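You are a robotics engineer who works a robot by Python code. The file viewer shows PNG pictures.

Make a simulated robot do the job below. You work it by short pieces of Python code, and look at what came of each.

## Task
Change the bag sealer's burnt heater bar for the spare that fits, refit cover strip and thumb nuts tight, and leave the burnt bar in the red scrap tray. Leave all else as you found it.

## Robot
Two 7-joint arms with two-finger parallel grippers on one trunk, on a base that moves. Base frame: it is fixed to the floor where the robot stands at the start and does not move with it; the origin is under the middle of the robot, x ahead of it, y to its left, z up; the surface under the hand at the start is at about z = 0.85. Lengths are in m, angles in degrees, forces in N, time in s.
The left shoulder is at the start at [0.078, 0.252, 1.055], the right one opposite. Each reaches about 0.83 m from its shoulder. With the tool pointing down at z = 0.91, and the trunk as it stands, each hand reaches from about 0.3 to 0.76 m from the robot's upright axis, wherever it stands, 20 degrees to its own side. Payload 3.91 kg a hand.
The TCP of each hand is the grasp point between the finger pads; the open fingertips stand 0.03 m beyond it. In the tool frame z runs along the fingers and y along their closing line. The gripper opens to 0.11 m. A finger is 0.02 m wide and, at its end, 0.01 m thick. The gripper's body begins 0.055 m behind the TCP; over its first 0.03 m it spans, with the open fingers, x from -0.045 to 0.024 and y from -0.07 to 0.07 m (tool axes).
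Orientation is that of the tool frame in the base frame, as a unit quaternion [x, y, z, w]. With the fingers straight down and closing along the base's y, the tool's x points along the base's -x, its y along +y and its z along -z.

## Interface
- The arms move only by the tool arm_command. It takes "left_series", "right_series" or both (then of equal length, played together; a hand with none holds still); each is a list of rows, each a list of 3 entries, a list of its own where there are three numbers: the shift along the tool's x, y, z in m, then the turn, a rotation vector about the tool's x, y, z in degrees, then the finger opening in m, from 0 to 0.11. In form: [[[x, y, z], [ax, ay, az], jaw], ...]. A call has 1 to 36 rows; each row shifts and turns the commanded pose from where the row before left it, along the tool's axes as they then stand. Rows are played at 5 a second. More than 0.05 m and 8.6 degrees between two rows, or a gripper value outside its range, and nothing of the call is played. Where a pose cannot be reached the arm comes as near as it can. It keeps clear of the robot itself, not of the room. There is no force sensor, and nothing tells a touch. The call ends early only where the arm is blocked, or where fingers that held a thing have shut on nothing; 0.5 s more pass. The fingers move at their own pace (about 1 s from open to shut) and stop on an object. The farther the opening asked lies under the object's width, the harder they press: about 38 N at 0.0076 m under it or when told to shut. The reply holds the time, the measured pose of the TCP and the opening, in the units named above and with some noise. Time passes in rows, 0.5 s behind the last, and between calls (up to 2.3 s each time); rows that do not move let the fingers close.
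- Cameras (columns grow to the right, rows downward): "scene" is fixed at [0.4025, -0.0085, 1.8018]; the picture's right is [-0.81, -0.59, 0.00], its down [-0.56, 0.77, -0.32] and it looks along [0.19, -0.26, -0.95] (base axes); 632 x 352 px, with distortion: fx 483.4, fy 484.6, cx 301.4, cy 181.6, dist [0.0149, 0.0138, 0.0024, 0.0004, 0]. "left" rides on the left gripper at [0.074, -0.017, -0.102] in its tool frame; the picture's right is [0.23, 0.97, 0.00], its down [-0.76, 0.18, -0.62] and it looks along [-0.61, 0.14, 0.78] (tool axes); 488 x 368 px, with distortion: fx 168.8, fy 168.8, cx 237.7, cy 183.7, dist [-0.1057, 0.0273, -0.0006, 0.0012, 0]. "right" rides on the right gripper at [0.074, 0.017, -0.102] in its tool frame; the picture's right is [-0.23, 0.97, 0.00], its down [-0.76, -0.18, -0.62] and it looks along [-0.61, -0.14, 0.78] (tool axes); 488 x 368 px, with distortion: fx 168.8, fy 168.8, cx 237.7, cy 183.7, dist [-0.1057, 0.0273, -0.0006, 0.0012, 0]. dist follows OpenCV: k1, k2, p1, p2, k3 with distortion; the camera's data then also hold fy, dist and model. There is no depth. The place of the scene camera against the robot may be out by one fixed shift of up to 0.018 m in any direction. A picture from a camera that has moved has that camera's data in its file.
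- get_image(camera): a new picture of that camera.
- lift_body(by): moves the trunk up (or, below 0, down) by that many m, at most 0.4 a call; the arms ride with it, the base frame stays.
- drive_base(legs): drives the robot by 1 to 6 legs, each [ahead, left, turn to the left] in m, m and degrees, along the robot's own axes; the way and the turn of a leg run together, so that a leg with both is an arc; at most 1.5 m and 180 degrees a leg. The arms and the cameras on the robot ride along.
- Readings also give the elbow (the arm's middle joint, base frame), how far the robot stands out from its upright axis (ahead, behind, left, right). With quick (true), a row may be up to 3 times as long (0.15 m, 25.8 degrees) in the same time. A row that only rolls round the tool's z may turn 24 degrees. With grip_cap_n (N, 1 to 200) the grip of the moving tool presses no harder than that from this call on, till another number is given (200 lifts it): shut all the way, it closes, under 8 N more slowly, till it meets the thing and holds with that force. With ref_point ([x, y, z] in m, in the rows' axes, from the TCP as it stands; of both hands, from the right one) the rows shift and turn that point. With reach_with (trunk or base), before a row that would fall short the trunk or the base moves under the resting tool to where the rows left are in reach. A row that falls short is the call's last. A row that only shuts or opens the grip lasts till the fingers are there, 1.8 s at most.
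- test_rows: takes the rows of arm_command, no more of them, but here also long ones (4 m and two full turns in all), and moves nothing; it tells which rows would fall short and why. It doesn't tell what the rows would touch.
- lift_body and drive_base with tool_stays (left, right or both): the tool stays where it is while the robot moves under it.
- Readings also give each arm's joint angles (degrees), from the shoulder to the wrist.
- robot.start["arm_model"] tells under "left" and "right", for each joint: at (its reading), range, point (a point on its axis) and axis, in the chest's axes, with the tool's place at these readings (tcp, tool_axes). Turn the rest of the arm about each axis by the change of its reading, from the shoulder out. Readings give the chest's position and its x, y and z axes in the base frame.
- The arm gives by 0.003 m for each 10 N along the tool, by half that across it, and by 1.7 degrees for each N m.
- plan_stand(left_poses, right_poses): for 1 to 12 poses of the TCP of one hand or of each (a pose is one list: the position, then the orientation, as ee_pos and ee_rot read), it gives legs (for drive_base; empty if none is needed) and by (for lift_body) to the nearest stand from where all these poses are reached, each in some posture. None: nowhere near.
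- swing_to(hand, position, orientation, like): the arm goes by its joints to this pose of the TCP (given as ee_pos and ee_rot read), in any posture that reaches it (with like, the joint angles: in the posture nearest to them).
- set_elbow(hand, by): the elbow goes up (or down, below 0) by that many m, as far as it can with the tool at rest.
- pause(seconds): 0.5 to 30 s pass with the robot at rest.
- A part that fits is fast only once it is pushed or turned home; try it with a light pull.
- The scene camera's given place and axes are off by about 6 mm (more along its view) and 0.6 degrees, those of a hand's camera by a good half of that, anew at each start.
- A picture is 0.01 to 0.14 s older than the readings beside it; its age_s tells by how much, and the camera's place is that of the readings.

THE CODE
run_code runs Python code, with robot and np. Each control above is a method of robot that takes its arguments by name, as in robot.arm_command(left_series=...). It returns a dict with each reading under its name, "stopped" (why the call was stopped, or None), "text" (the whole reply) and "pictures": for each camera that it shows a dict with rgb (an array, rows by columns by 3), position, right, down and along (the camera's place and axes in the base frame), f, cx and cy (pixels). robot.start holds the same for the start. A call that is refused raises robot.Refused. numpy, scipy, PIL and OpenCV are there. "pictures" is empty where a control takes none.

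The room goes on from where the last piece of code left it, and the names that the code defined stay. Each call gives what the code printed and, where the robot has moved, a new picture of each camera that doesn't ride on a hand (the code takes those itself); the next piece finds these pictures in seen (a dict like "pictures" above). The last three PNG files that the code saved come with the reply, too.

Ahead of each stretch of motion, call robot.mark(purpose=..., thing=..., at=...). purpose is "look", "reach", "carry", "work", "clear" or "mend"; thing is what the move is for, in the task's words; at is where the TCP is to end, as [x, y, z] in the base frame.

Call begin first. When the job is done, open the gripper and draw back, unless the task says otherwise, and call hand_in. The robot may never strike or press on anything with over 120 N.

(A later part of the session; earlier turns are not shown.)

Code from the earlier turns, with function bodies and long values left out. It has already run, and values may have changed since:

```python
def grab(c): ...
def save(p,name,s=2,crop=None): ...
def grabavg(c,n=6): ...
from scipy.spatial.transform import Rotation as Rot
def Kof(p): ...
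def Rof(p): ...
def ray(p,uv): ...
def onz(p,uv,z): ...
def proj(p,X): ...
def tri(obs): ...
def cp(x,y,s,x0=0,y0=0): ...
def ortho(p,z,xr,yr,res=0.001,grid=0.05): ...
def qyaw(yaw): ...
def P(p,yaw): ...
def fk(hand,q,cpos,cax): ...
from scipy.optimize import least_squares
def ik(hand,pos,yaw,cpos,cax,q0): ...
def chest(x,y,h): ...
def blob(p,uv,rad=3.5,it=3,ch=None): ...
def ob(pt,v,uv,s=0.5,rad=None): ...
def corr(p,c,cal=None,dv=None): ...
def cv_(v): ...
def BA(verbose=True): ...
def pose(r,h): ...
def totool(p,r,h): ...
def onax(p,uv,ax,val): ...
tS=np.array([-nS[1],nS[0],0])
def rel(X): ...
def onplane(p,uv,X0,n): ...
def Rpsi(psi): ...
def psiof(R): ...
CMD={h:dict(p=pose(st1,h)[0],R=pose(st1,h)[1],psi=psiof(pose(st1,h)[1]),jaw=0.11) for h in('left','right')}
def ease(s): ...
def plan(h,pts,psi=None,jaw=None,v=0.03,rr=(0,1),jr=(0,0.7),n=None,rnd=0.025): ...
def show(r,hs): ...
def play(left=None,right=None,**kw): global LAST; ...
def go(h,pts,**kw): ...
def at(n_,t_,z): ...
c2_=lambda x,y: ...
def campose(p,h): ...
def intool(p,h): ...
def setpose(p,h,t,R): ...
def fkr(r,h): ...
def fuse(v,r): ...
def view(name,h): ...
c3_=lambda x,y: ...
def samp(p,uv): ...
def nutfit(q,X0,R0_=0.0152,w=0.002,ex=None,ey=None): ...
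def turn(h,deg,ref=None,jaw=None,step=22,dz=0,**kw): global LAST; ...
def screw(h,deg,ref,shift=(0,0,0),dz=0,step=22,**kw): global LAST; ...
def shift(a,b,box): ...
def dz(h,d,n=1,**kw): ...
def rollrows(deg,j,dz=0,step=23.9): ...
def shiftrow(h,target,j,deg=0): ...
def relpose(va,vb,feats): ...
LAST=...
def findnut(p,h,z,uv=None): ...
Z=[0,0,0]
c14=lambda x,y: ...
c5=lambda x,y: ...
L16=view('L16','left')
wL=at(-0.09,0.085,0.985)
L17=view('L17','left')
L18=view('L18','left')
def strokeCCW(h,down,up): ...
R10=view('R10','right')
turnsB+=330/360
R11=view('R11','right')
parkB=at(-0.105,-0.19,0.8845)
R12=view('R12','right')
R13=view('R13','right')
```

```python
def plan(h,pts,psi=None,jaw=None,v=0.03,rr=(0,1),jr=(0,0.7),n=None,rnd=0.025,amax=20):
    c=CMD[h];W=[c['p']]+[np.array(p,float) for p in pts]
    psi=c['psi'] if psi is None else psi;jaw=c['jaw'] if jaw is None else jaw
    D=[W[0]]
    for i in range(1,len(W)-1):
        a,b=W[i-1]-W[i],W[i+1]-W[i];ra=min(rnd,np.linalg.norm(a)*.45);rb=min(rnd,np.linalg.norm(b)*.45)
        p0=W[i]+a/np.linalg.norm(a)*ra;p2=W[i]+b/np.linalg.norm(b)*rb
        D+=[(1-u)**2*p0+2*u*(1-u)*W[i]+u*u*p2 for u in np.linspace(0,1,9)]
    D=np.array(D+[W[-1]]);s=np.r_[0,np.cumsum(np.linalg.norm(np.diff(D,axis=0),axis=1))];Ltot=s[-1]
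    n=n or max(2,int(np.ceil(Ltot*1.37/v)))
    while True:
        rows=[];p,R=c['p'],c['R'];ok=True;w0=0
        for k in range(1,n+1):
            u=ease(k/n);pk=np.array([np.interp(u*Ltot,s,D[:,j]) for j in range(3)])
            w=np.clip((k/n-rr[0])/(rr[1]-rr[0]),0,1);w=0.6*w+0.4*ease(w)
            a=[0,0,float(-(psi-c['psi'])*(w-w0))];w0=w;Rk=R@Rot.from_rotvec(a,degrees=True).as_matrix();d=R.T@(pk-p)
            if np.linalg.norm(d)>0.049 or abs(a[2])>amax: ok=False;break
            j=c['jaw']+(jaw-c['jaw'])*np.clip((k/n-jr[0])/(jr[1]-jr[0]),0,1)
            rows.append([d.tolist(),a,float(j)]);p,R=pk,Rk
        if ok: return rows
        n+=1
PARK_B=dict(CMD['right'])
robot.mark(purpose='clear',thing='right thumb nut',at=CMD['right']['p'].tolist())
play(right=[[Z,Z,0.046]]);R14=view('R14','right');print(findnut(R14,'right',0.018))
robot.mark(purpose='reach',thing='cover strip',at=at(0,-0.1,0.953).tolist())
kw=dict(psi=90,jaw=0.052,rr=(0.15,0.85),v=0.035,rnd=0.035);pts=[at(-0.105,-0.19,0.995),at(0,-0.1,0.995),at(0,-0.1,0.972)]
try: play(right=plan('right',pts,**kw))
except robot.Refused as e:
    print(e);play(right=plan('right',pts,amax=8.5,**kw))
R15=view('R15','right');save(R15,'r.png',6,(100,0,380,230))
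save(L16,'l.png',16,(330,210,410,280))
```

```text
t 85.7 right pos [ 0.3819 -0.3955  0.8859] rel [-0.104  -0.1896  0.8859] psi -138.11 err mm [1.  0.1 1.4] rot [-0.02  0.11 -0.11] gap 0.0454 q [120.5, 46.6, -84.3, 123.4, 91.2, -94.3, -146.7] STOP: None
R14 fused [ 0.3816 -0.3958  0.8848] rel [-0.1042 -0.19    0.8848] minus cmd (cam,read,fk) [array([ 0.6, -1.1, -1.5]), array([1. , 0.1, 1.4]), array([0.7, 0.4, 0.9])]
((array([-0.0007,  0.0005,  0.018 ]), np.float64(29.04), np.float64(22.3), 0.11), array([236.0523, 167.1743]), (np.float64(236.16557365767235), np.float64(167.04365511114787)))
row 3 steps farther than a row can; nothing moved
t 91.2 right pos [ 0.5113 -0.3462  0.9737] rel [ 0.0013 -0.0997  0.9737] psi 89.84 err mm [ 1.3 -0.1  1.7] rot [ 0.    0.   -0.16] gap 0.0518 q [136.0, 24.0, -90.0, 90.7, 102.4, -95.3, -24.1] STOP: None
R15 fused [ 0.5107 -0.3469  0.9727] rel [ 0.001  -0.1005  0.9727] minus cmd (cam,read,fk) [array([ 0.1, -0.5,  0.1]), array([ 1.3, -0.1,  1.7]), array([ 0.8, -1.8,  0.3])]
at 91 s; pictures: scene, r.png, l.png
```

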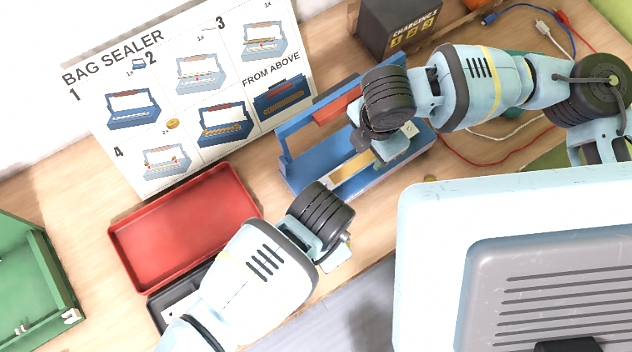

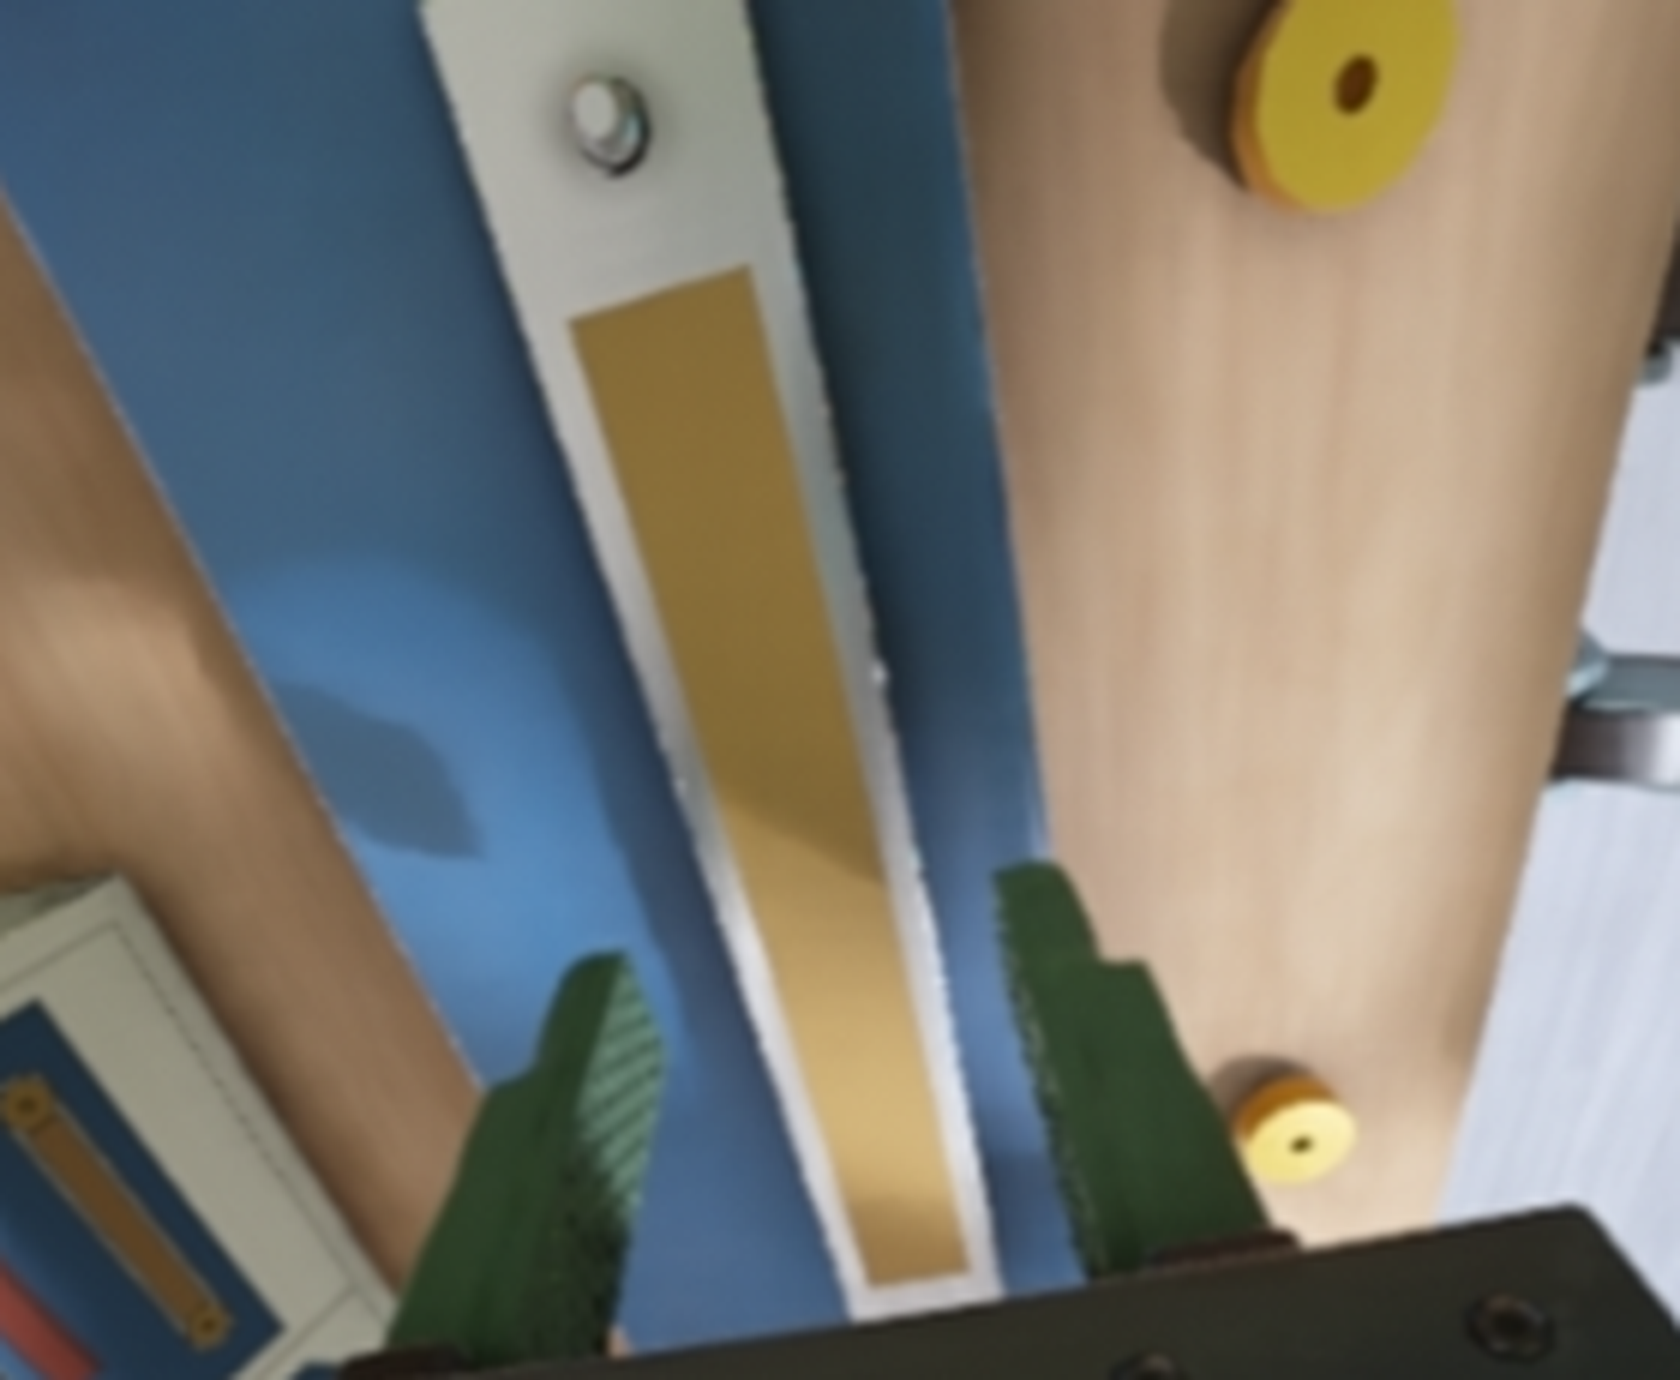

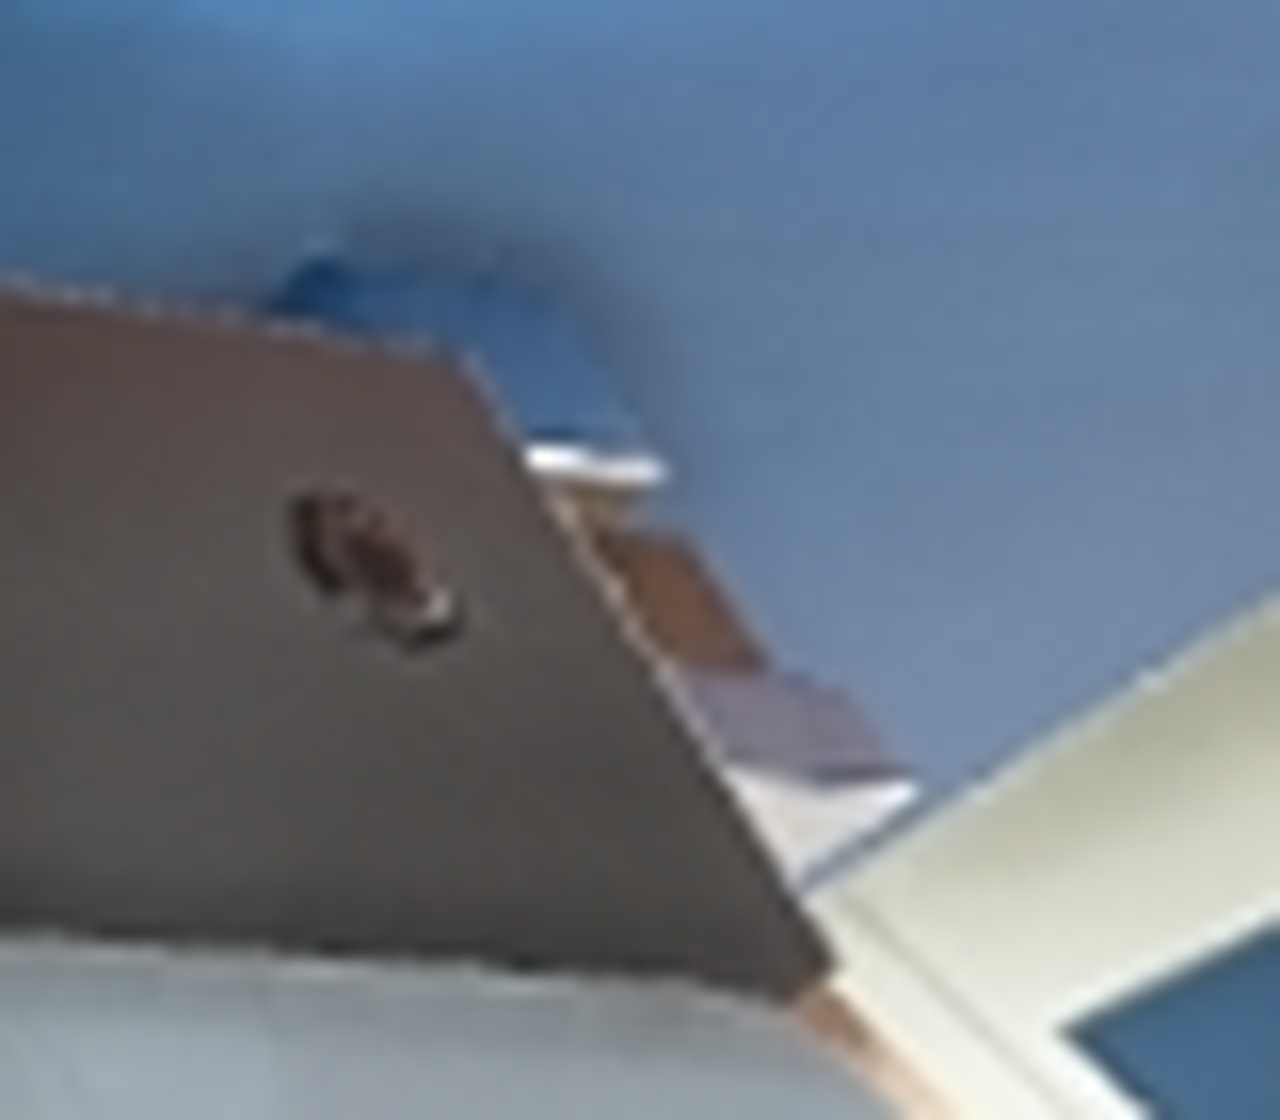

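```python
R15=view('R15','right');print(CMD['right']['R'],CMD['left']['R'])
q=cv_('L16');c16=lambda x,y:cp(x,y,16,330,210)
for nm,u,t_ in [('cov top',(918,785),0.0137),('cov bot',(845,690),0.0137),('bar top',(772,670),0.0137),('bar bot',(690,532),0.0137),('blk top',(668,472),0.0177),('blk bot',(320,255),0.0177)]:
    print(nm,rel(onplane(q,c16(*u),at(0,t_,0.9),tS)))
def edgefit(q,z,xs,y0,w=0.003,ex=np.array([1.,0,0]),ey=np.array([0,1.,0]),O=np.zeros(3)):
    ys=np.linspace(y0-w,y0+w,41);Pts=O+xs[:,None,None]*ex+ys[None,:,None]*ey+np.array([0,0,z])
    I=samp(q,proj(q,Pts.reshape(-1,3))).reshape(len(xs),len(ys),3);g=np.linalg.norm(np.diff(I,axis=1),axis=2);ym=(ys[1:]+ys[:-1])/2
    gw=np.clip(g-0.6*g.max(1,keepdims=True),0,None);ye=(gw*ym).sum(1)/gw.sum(1)
    r=least_squares(lambda a:(a[0]+a[1]*xs-ye)*1000,[y0,0],loss='cauchy',f_scale=0.2,x_scale=.001)
    return round(r.x[0]*1000,2),round(np.degrees(r.x[1]),3),round(float(np.median(abs(r.fun))),2)
RT=intool(R15,'right');zc=0.9727-0.931;c15=lambda x,y:cp(x,y,6,100,0)
print([onz(RT,c15(*u),zc) for u in[(568,320),(749,265),(869,1287),(969,1272),(612,125)]])
xs=np.linspace(-0.07,0.07,60)
for y0 in(-0.016,-0.0105,0.0115,0.017):print(edgefit(RT,zc,xs,y0,0.0025))
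print('parkB',rel(onz(cv_('R15'),c15(1356,85),0.867)),'parkA',rel(onz(cv_('R15'),c15(1301,1143),0.867)))
```

```text
R15 fused [ 0.5107 -0.3469  0.9727] rel [ 0.001  -0.1005  0.9727] minus cmd (cam,read,fk) [array([ 0.1, -0.5,  0.1]), array([ 1.3, -0.1,  1.7]), array([ 0.8, -1.8,  0.3])]
[[-0.3359 -0.9419  0.    ]
 [-0.9419  0.3359  0.    ]
 [ 0.      0.     -1.    ]] [[ 0.3359  0.9419  0.    ]
 [ 0.9419 -0.3359  0.    ]
 [ 0.      0.     -1.    ]]
cov top [0.0159 0.0137 0.9322]
cov bot [0.0153 0.0137 0.9273]
bar top [0.0112 0.0137 0.9266]
bar bot [0.0118 0.0137 0.9188]
blk top [0.0071 0.0177 0.9184]
blk bot [-0.0077  0.0177  0.9071]
[array([ 0.0837, -0.0097,  0.0417]), array([0.0837, 0.0121, 0.0417]), array([-0.0874, -0.0093,  0.0417]), array([-0.0876,  0.0121,  0.0417]), array([0.0992, 0.0011, 0.0417])]
(np.float64(-14.87), np.float64(-0.085), 0.09)
(np.float64(-9.61), np.float64(-0.139), 0.06)
(np.float64(12.33), np.float64(-0.11), 0.08)
(np.float64(17.8), np.float64(-0.319), 0.14)
parkB [-0.105  -0.1898  0.867 ] parkA [-0.1051  0.0299  0.867 ]
at 91 s; pictures: none, as the robot has not moved
```

```python
c=CMD['right']
play(right=plan('right',[c['p']+c['R']@np.array([0,0.0007,0.019])],n=3)+[[Z,Z,0.024]])
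```

```text
t 92.7 right pos [ 0.5102 -0.3474  0.9542] rel [ 0.0006 -0.1012  0.9542] psi 89.84 err mm [ 0.9 -1.6  1.2] rot [ 0.03  0.16 -0.16] gap 0.0313 q [134.2, 24.3, -90.6, 91.7, 100.7, -93.9, -23.7] STOP: None
at 93 s; pictures: scene
```

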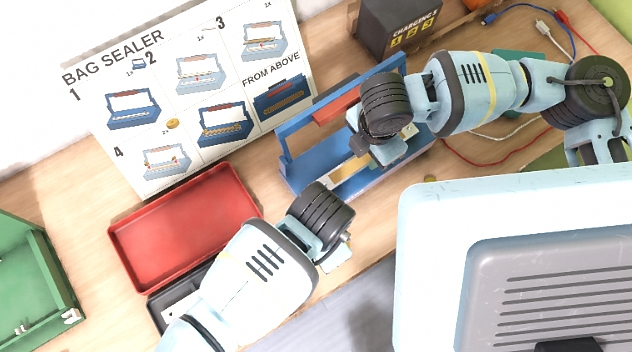

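```python
R16=view('R16','right');COVER0=dict(CMD['right']);S4=grabavg('scene',4)
RT=intool(R16,'right');zc=0.0225
for y0 in(-0.0105,0.0115):print(edgefit(RT,zc,np.linspace(-0.055,0.07,60),y0,0.0025))
save(R16,'r.png',6,(100,0,380,230));save(S4,'s.png',9,(280,70,440,220))
```

```text
R16 fused [ 0.5107 -0.3474  0.9541] rel [ 0.0011 -0.101   0.9541] minus cmd (cam,read,fk) [array([ 1.8, -1.1,  1.2]), array([ 0.9, -1.6,  1.2]), array([ 1.3, -2. ,  0.9])]
(np.float64(-10.7), np.float64(-0.175), 0.07)
(np.float64(11.4), np.float64(-0.248), 0.09)
at 93 s; pictures: r.png, s.png
```

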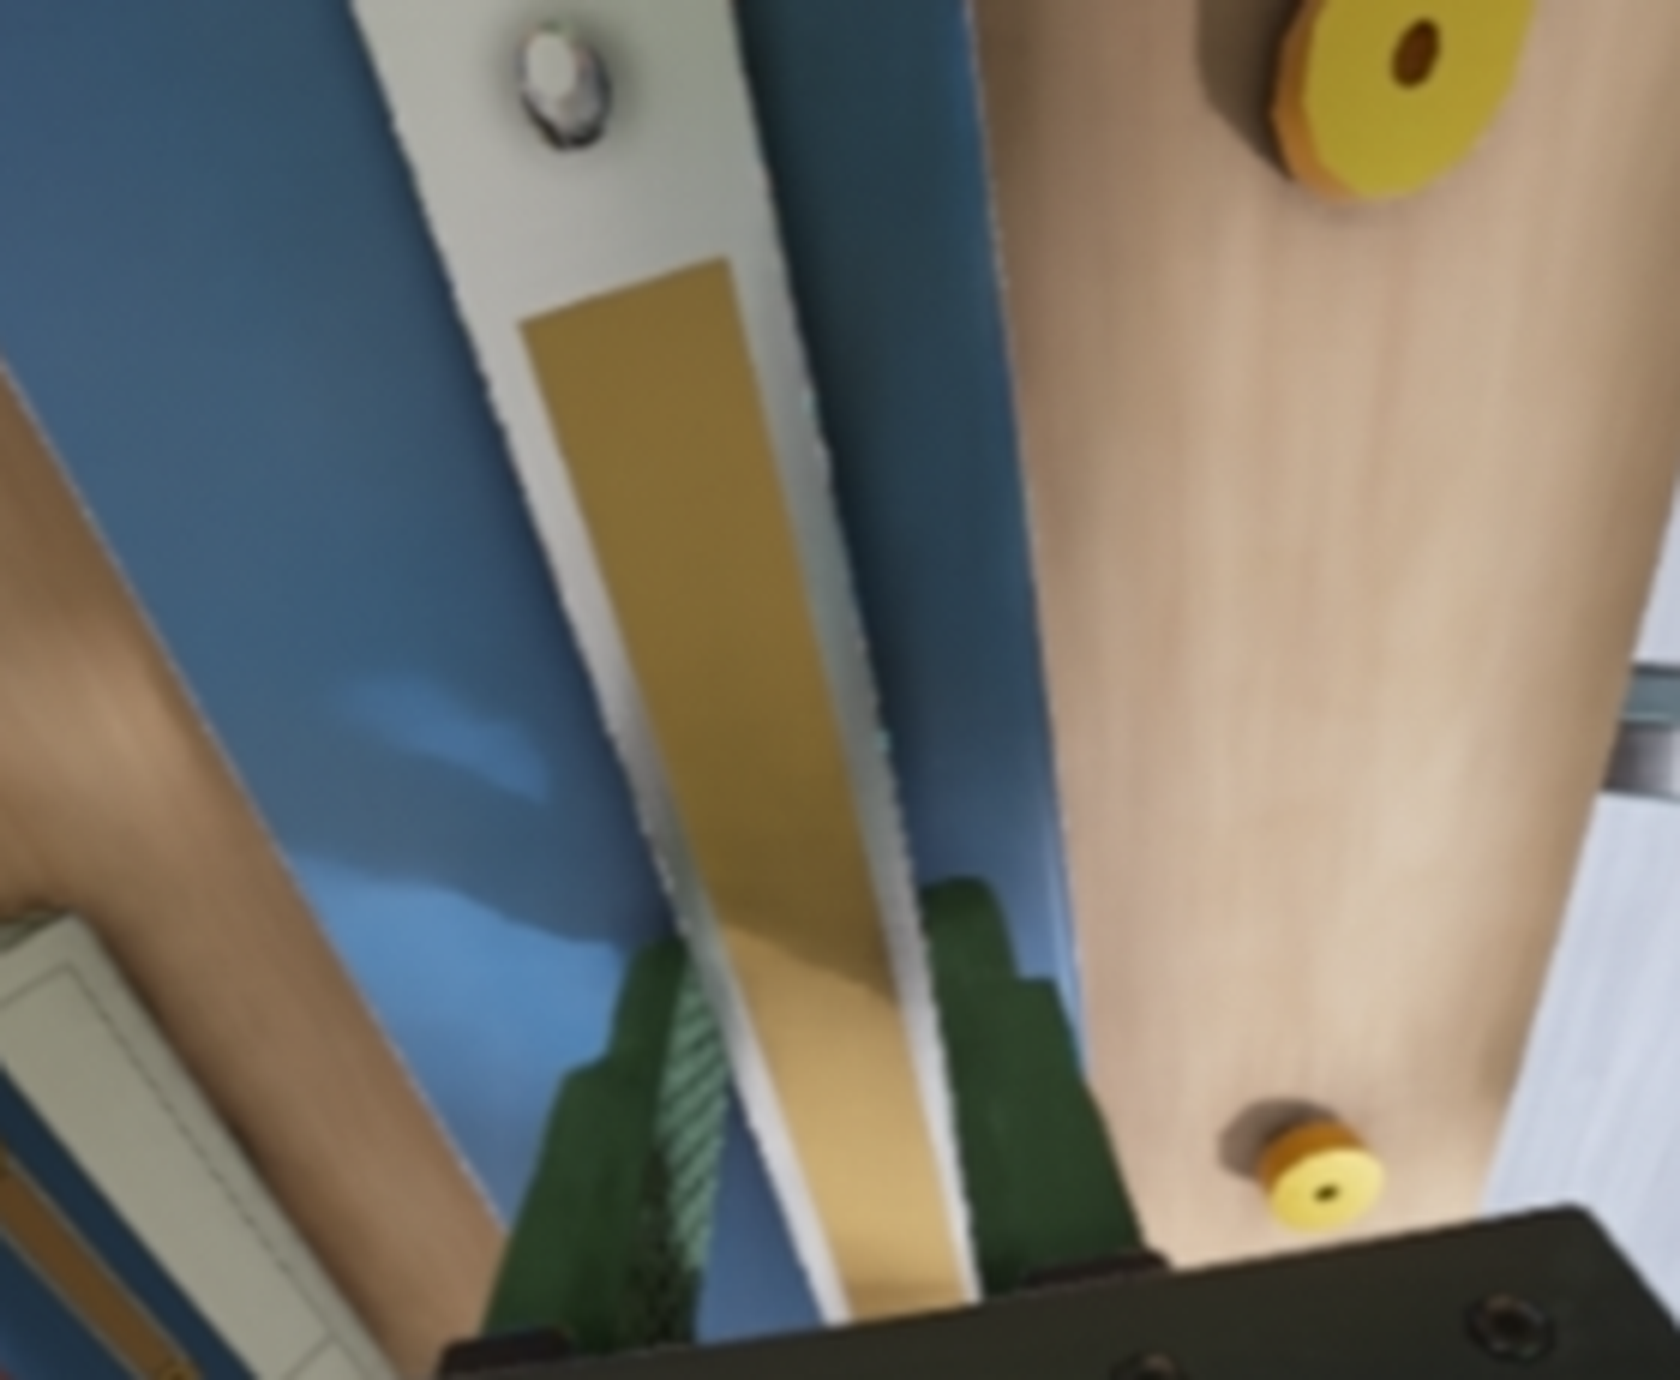

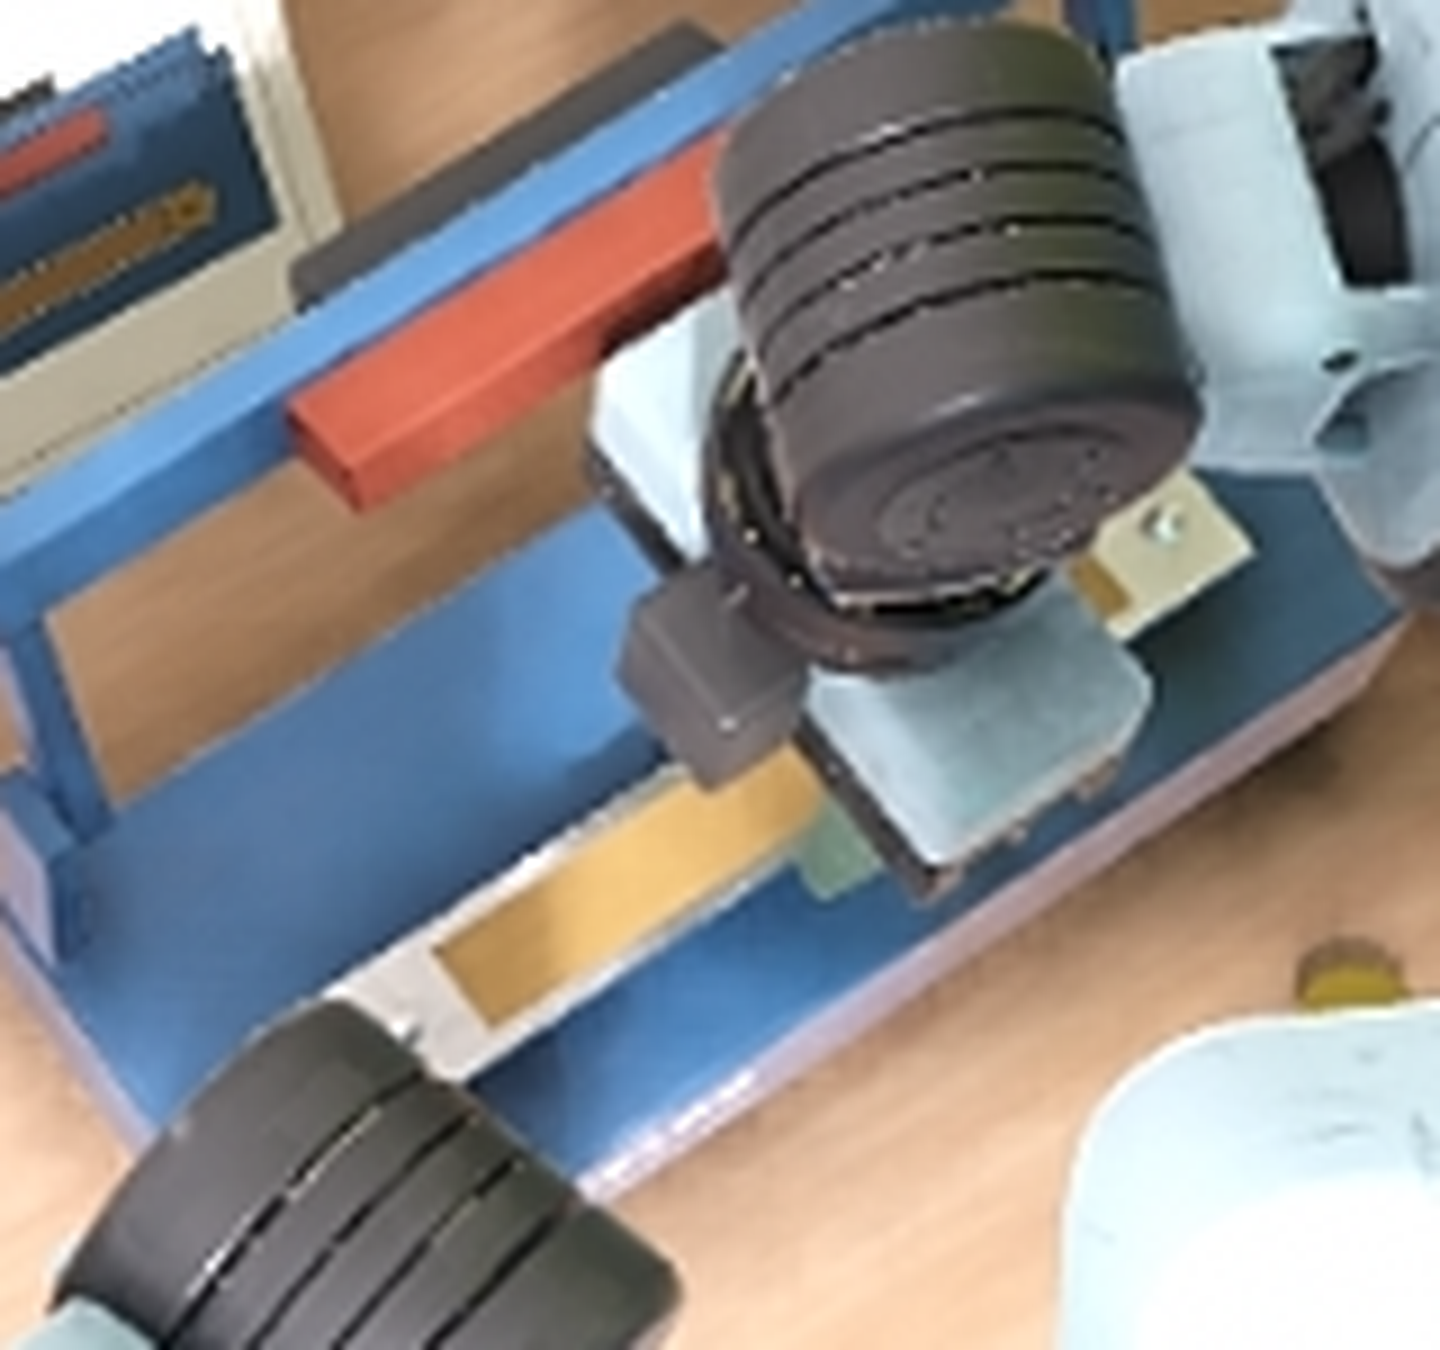

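```python
print(tri([(cv_('S0'),cp(1632,152,3)),(cv_('R0'),cp(360,540,3))]),tri([(cv_('S0'),cp(1482,250,3)),(cv_('S1'),cp(1482,250,3)),(cv_('R6'),cp(688,620,3))]))
wR=at(-0.085,-0.28,1.025)
robot.mark(purpose='carry',thing='cover strip',at=wR.tolist())
play(right=[[[0,0,-0.004],Z,0.024],[[0,0,-0.006],Z,0.024],[[0,0,-0.008],Z,0.024]])
R17=view('R17','right');save(R17,'r.png',6,(100,0,380,230));print(shift(R16,R17,(180,38,228,60)))
```

```text
(array([ 0.3506, -0.7076,  0.977 ]), [0.0013, 0.0013]) (array([ 0.396 , -0.5716,  1.0055]), [0.0023, 0.0023, 0.0047])
t 93.6 right pos [ 0.5093 -0.3475  0.9727] rel [-0.0002 -0.1016  0.9727] psi 89.84 err mm [-0.  -1.7  1.7] rot [ 0.03  0.16 -0.16] gap 0.0307 q [135.5, 24.1, -89.4, 90.8, 101.9, -95.7, -24.0] STOP: None
R17 fused [ 0.5103 -0.3478  0.9719] rel [ 0.0009 -0.1015  0.9719] minus cmd (cam,read,fk) [array([ 1.7, -1.6,  0.1]), array([-0. , -1.7,  1.7]), array([ 1.3, -2.6,  0.8])]
(array([ 0.13, -0.01]), 0.999)
at 94 s; pictures: scene, r.png
```

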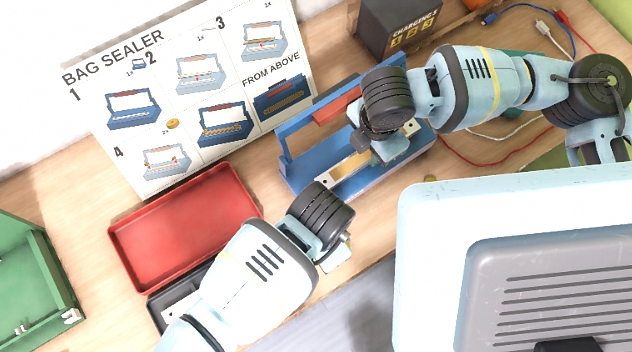

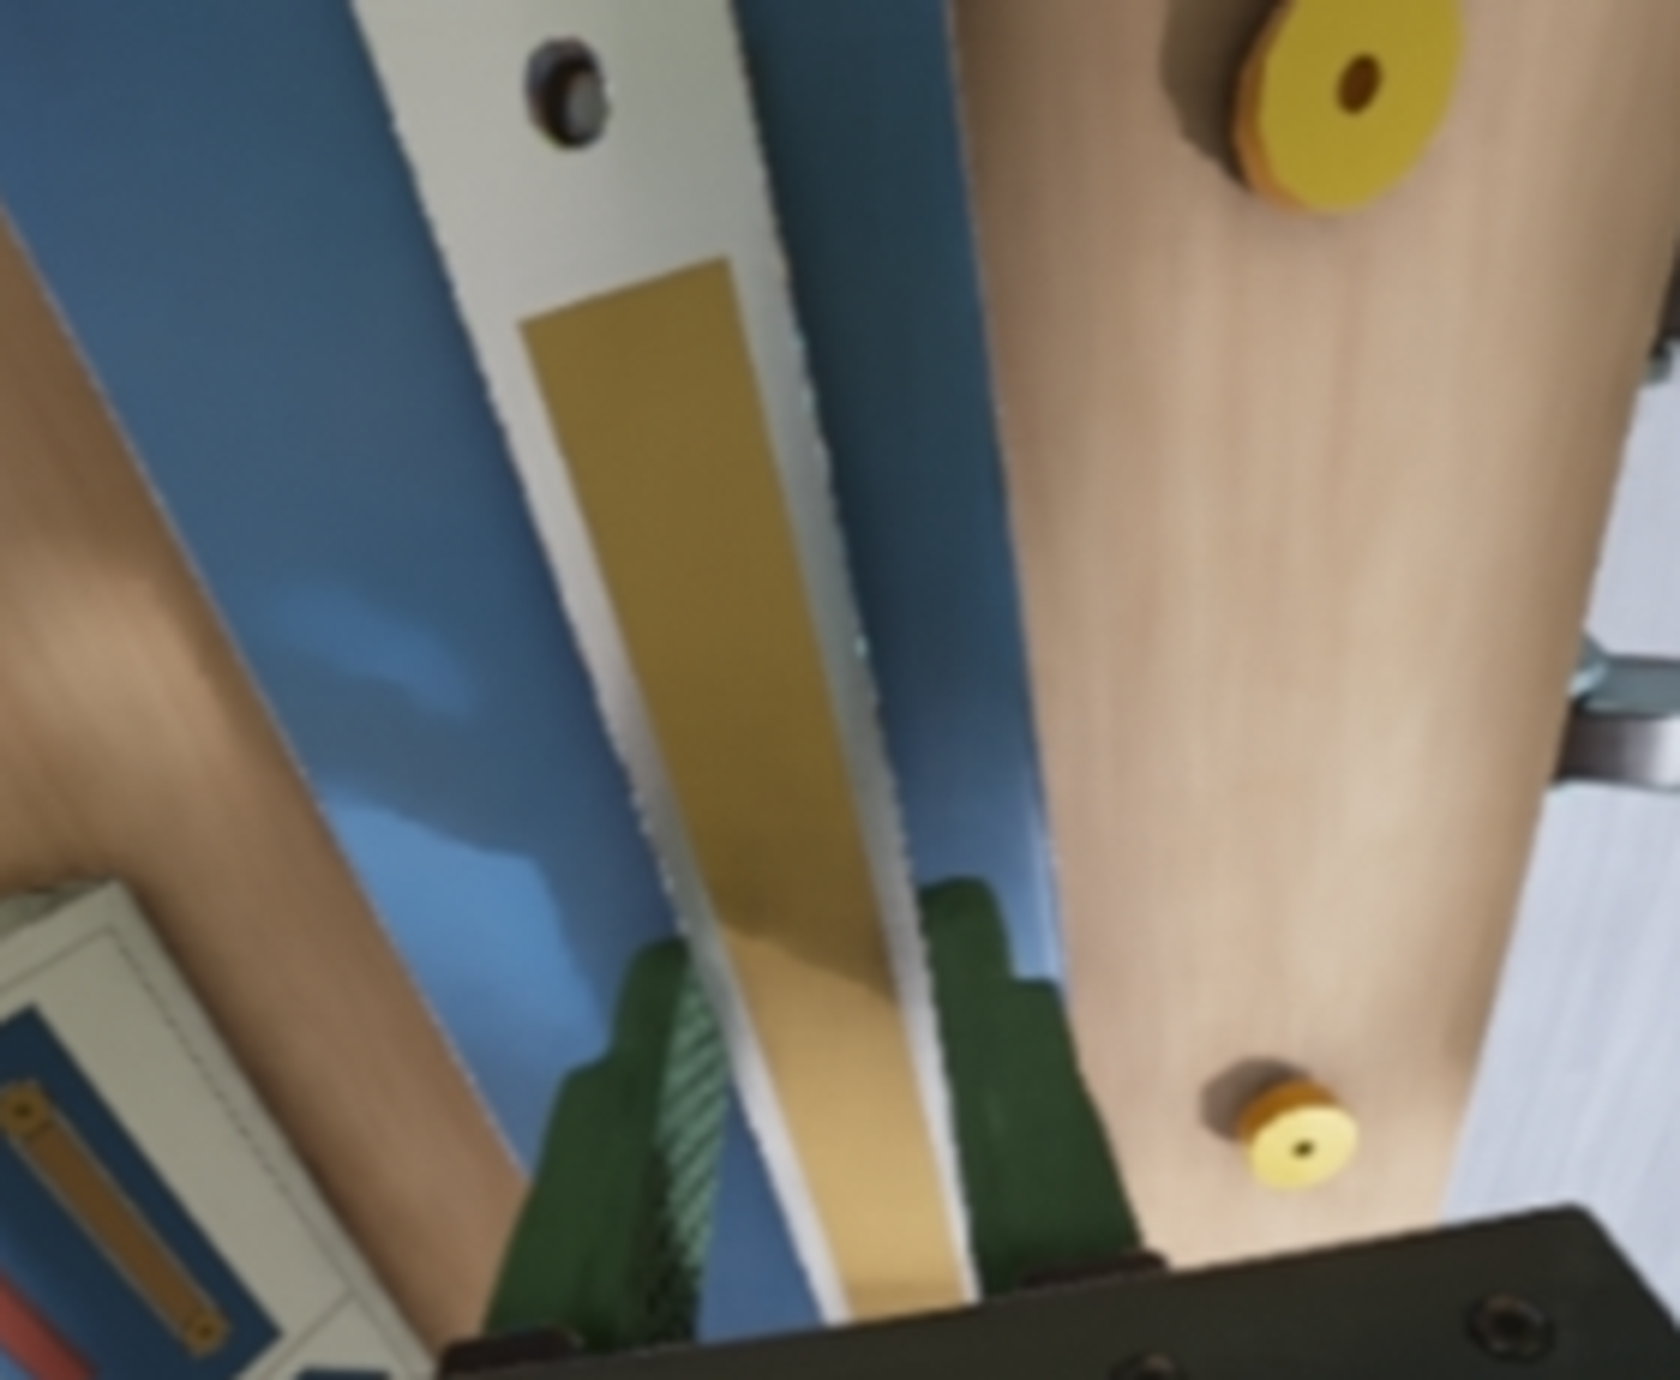

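```python
R17=view('R17','right');COVER1=dict(CMD['right'])
wR=at(-0.10,-0.275,1.05)
robot.mark(purpose='carry',thing='cover strip',at=wR.tolist())
play(right=plan('right',[at(-0.02,-0.11,1.0),wR],v=0.045))
R18=view('R18','right');S5=grabavg('scene',4)
robot.mark(purpose='reach',thing='burnt heater bar',at=at(0,-0.1,0.946).tolist())
rows=plan('left',[at(-0.003,-0.1,0.985),at(0,-0.1,0.965)],jaw=0.044,v=0.04)
t_=robot.test_rows(left_series=rows+[[[0,0,0.02],Z,0.02]])['text'];print(t_)
if t_.startswith('every'): play(left=rows)
```

```text
R17 fused [ 0.5103 -0.3478  0.9719] rel [ 0.0009 -0.1015  0.9719] minus cmd (cam,read,fk) [array([ 1.7, -1.6,  0.1]), array([-0. , -1.7,  1.7]), array([ 1.3, -2.6,  0.8])]
t 95.5 right pos [ 0.3568 -0.4779  1.0503] rel [-0.1    -0.2756  1.0503] psi 89.84 err mm [-0.2 -0.6  0.3] rot [ 0.09  0.07 -0.16] gap 0.0307 q [144.4, 55.5, -82.8, 113.5, 112.2, -107.6, -29.2] STOP: None
R18 fused [ 0.3571 -0.4774  1.0502] rel [-0.0999 -0.2751  1.0502] minus cmd (cam,read,fk) [array([0.4, 0.7, 0.1]), array([-0.2, -0.6,  0.3]), array([ 0. , -0.5,  0.3])]
every row is in reach
t 97.4 left pos [ 0.5088 -0.3492  0.9625] rel [-0.0001 -0.1033  0.9625] psi -90.32 err mm [-1.2 -3.1 -2.5] rot [ 0.    0.   -0.32] gap 0.043 q [147.5, -8.5, -110.2, 63.5, -57.1, 81.6, 156.3] STOP: None
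at 97 s; pictures: scene
```

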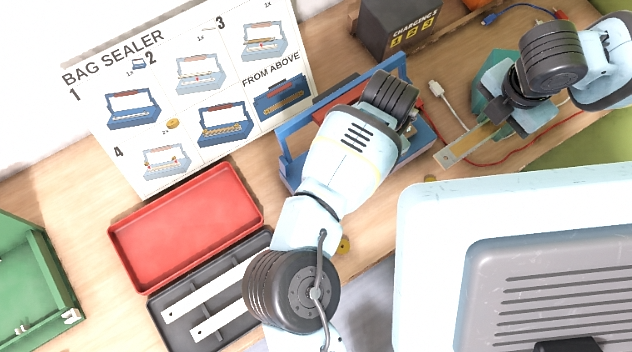

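```python
L19=view('L19','left');R19=view('R19','right');save(L19,'l.png',6,(100,0,380,230));save(R19,'r.png',6,(60,0,340,260));save(S5,'s.png',9,(280,70,440,220))
```

```text
L19 fused [ 0.5096 -0.3491  0.9627] rel [ 0.0006 -0.103   0.9627] minus cmd (cam,read,fk) [array([ 0.6, -2.8, -2.1]), array([-1.2, -3.1, -2.5]), array([-0.7, -3. , -2.3])]
R19 fused [ 0.358  -0.478   1.0503] rel [-0.0988 -0.2753  1.0503] minus cmd (cam,read,fk) [array([ 2.1, -1. , -0.5]), array([ 0.2, -0.6,  0.8]), array([ 0.7, -0.5,  0.7])]
at 97 s; pictures: l.png, r.png, s.png
```

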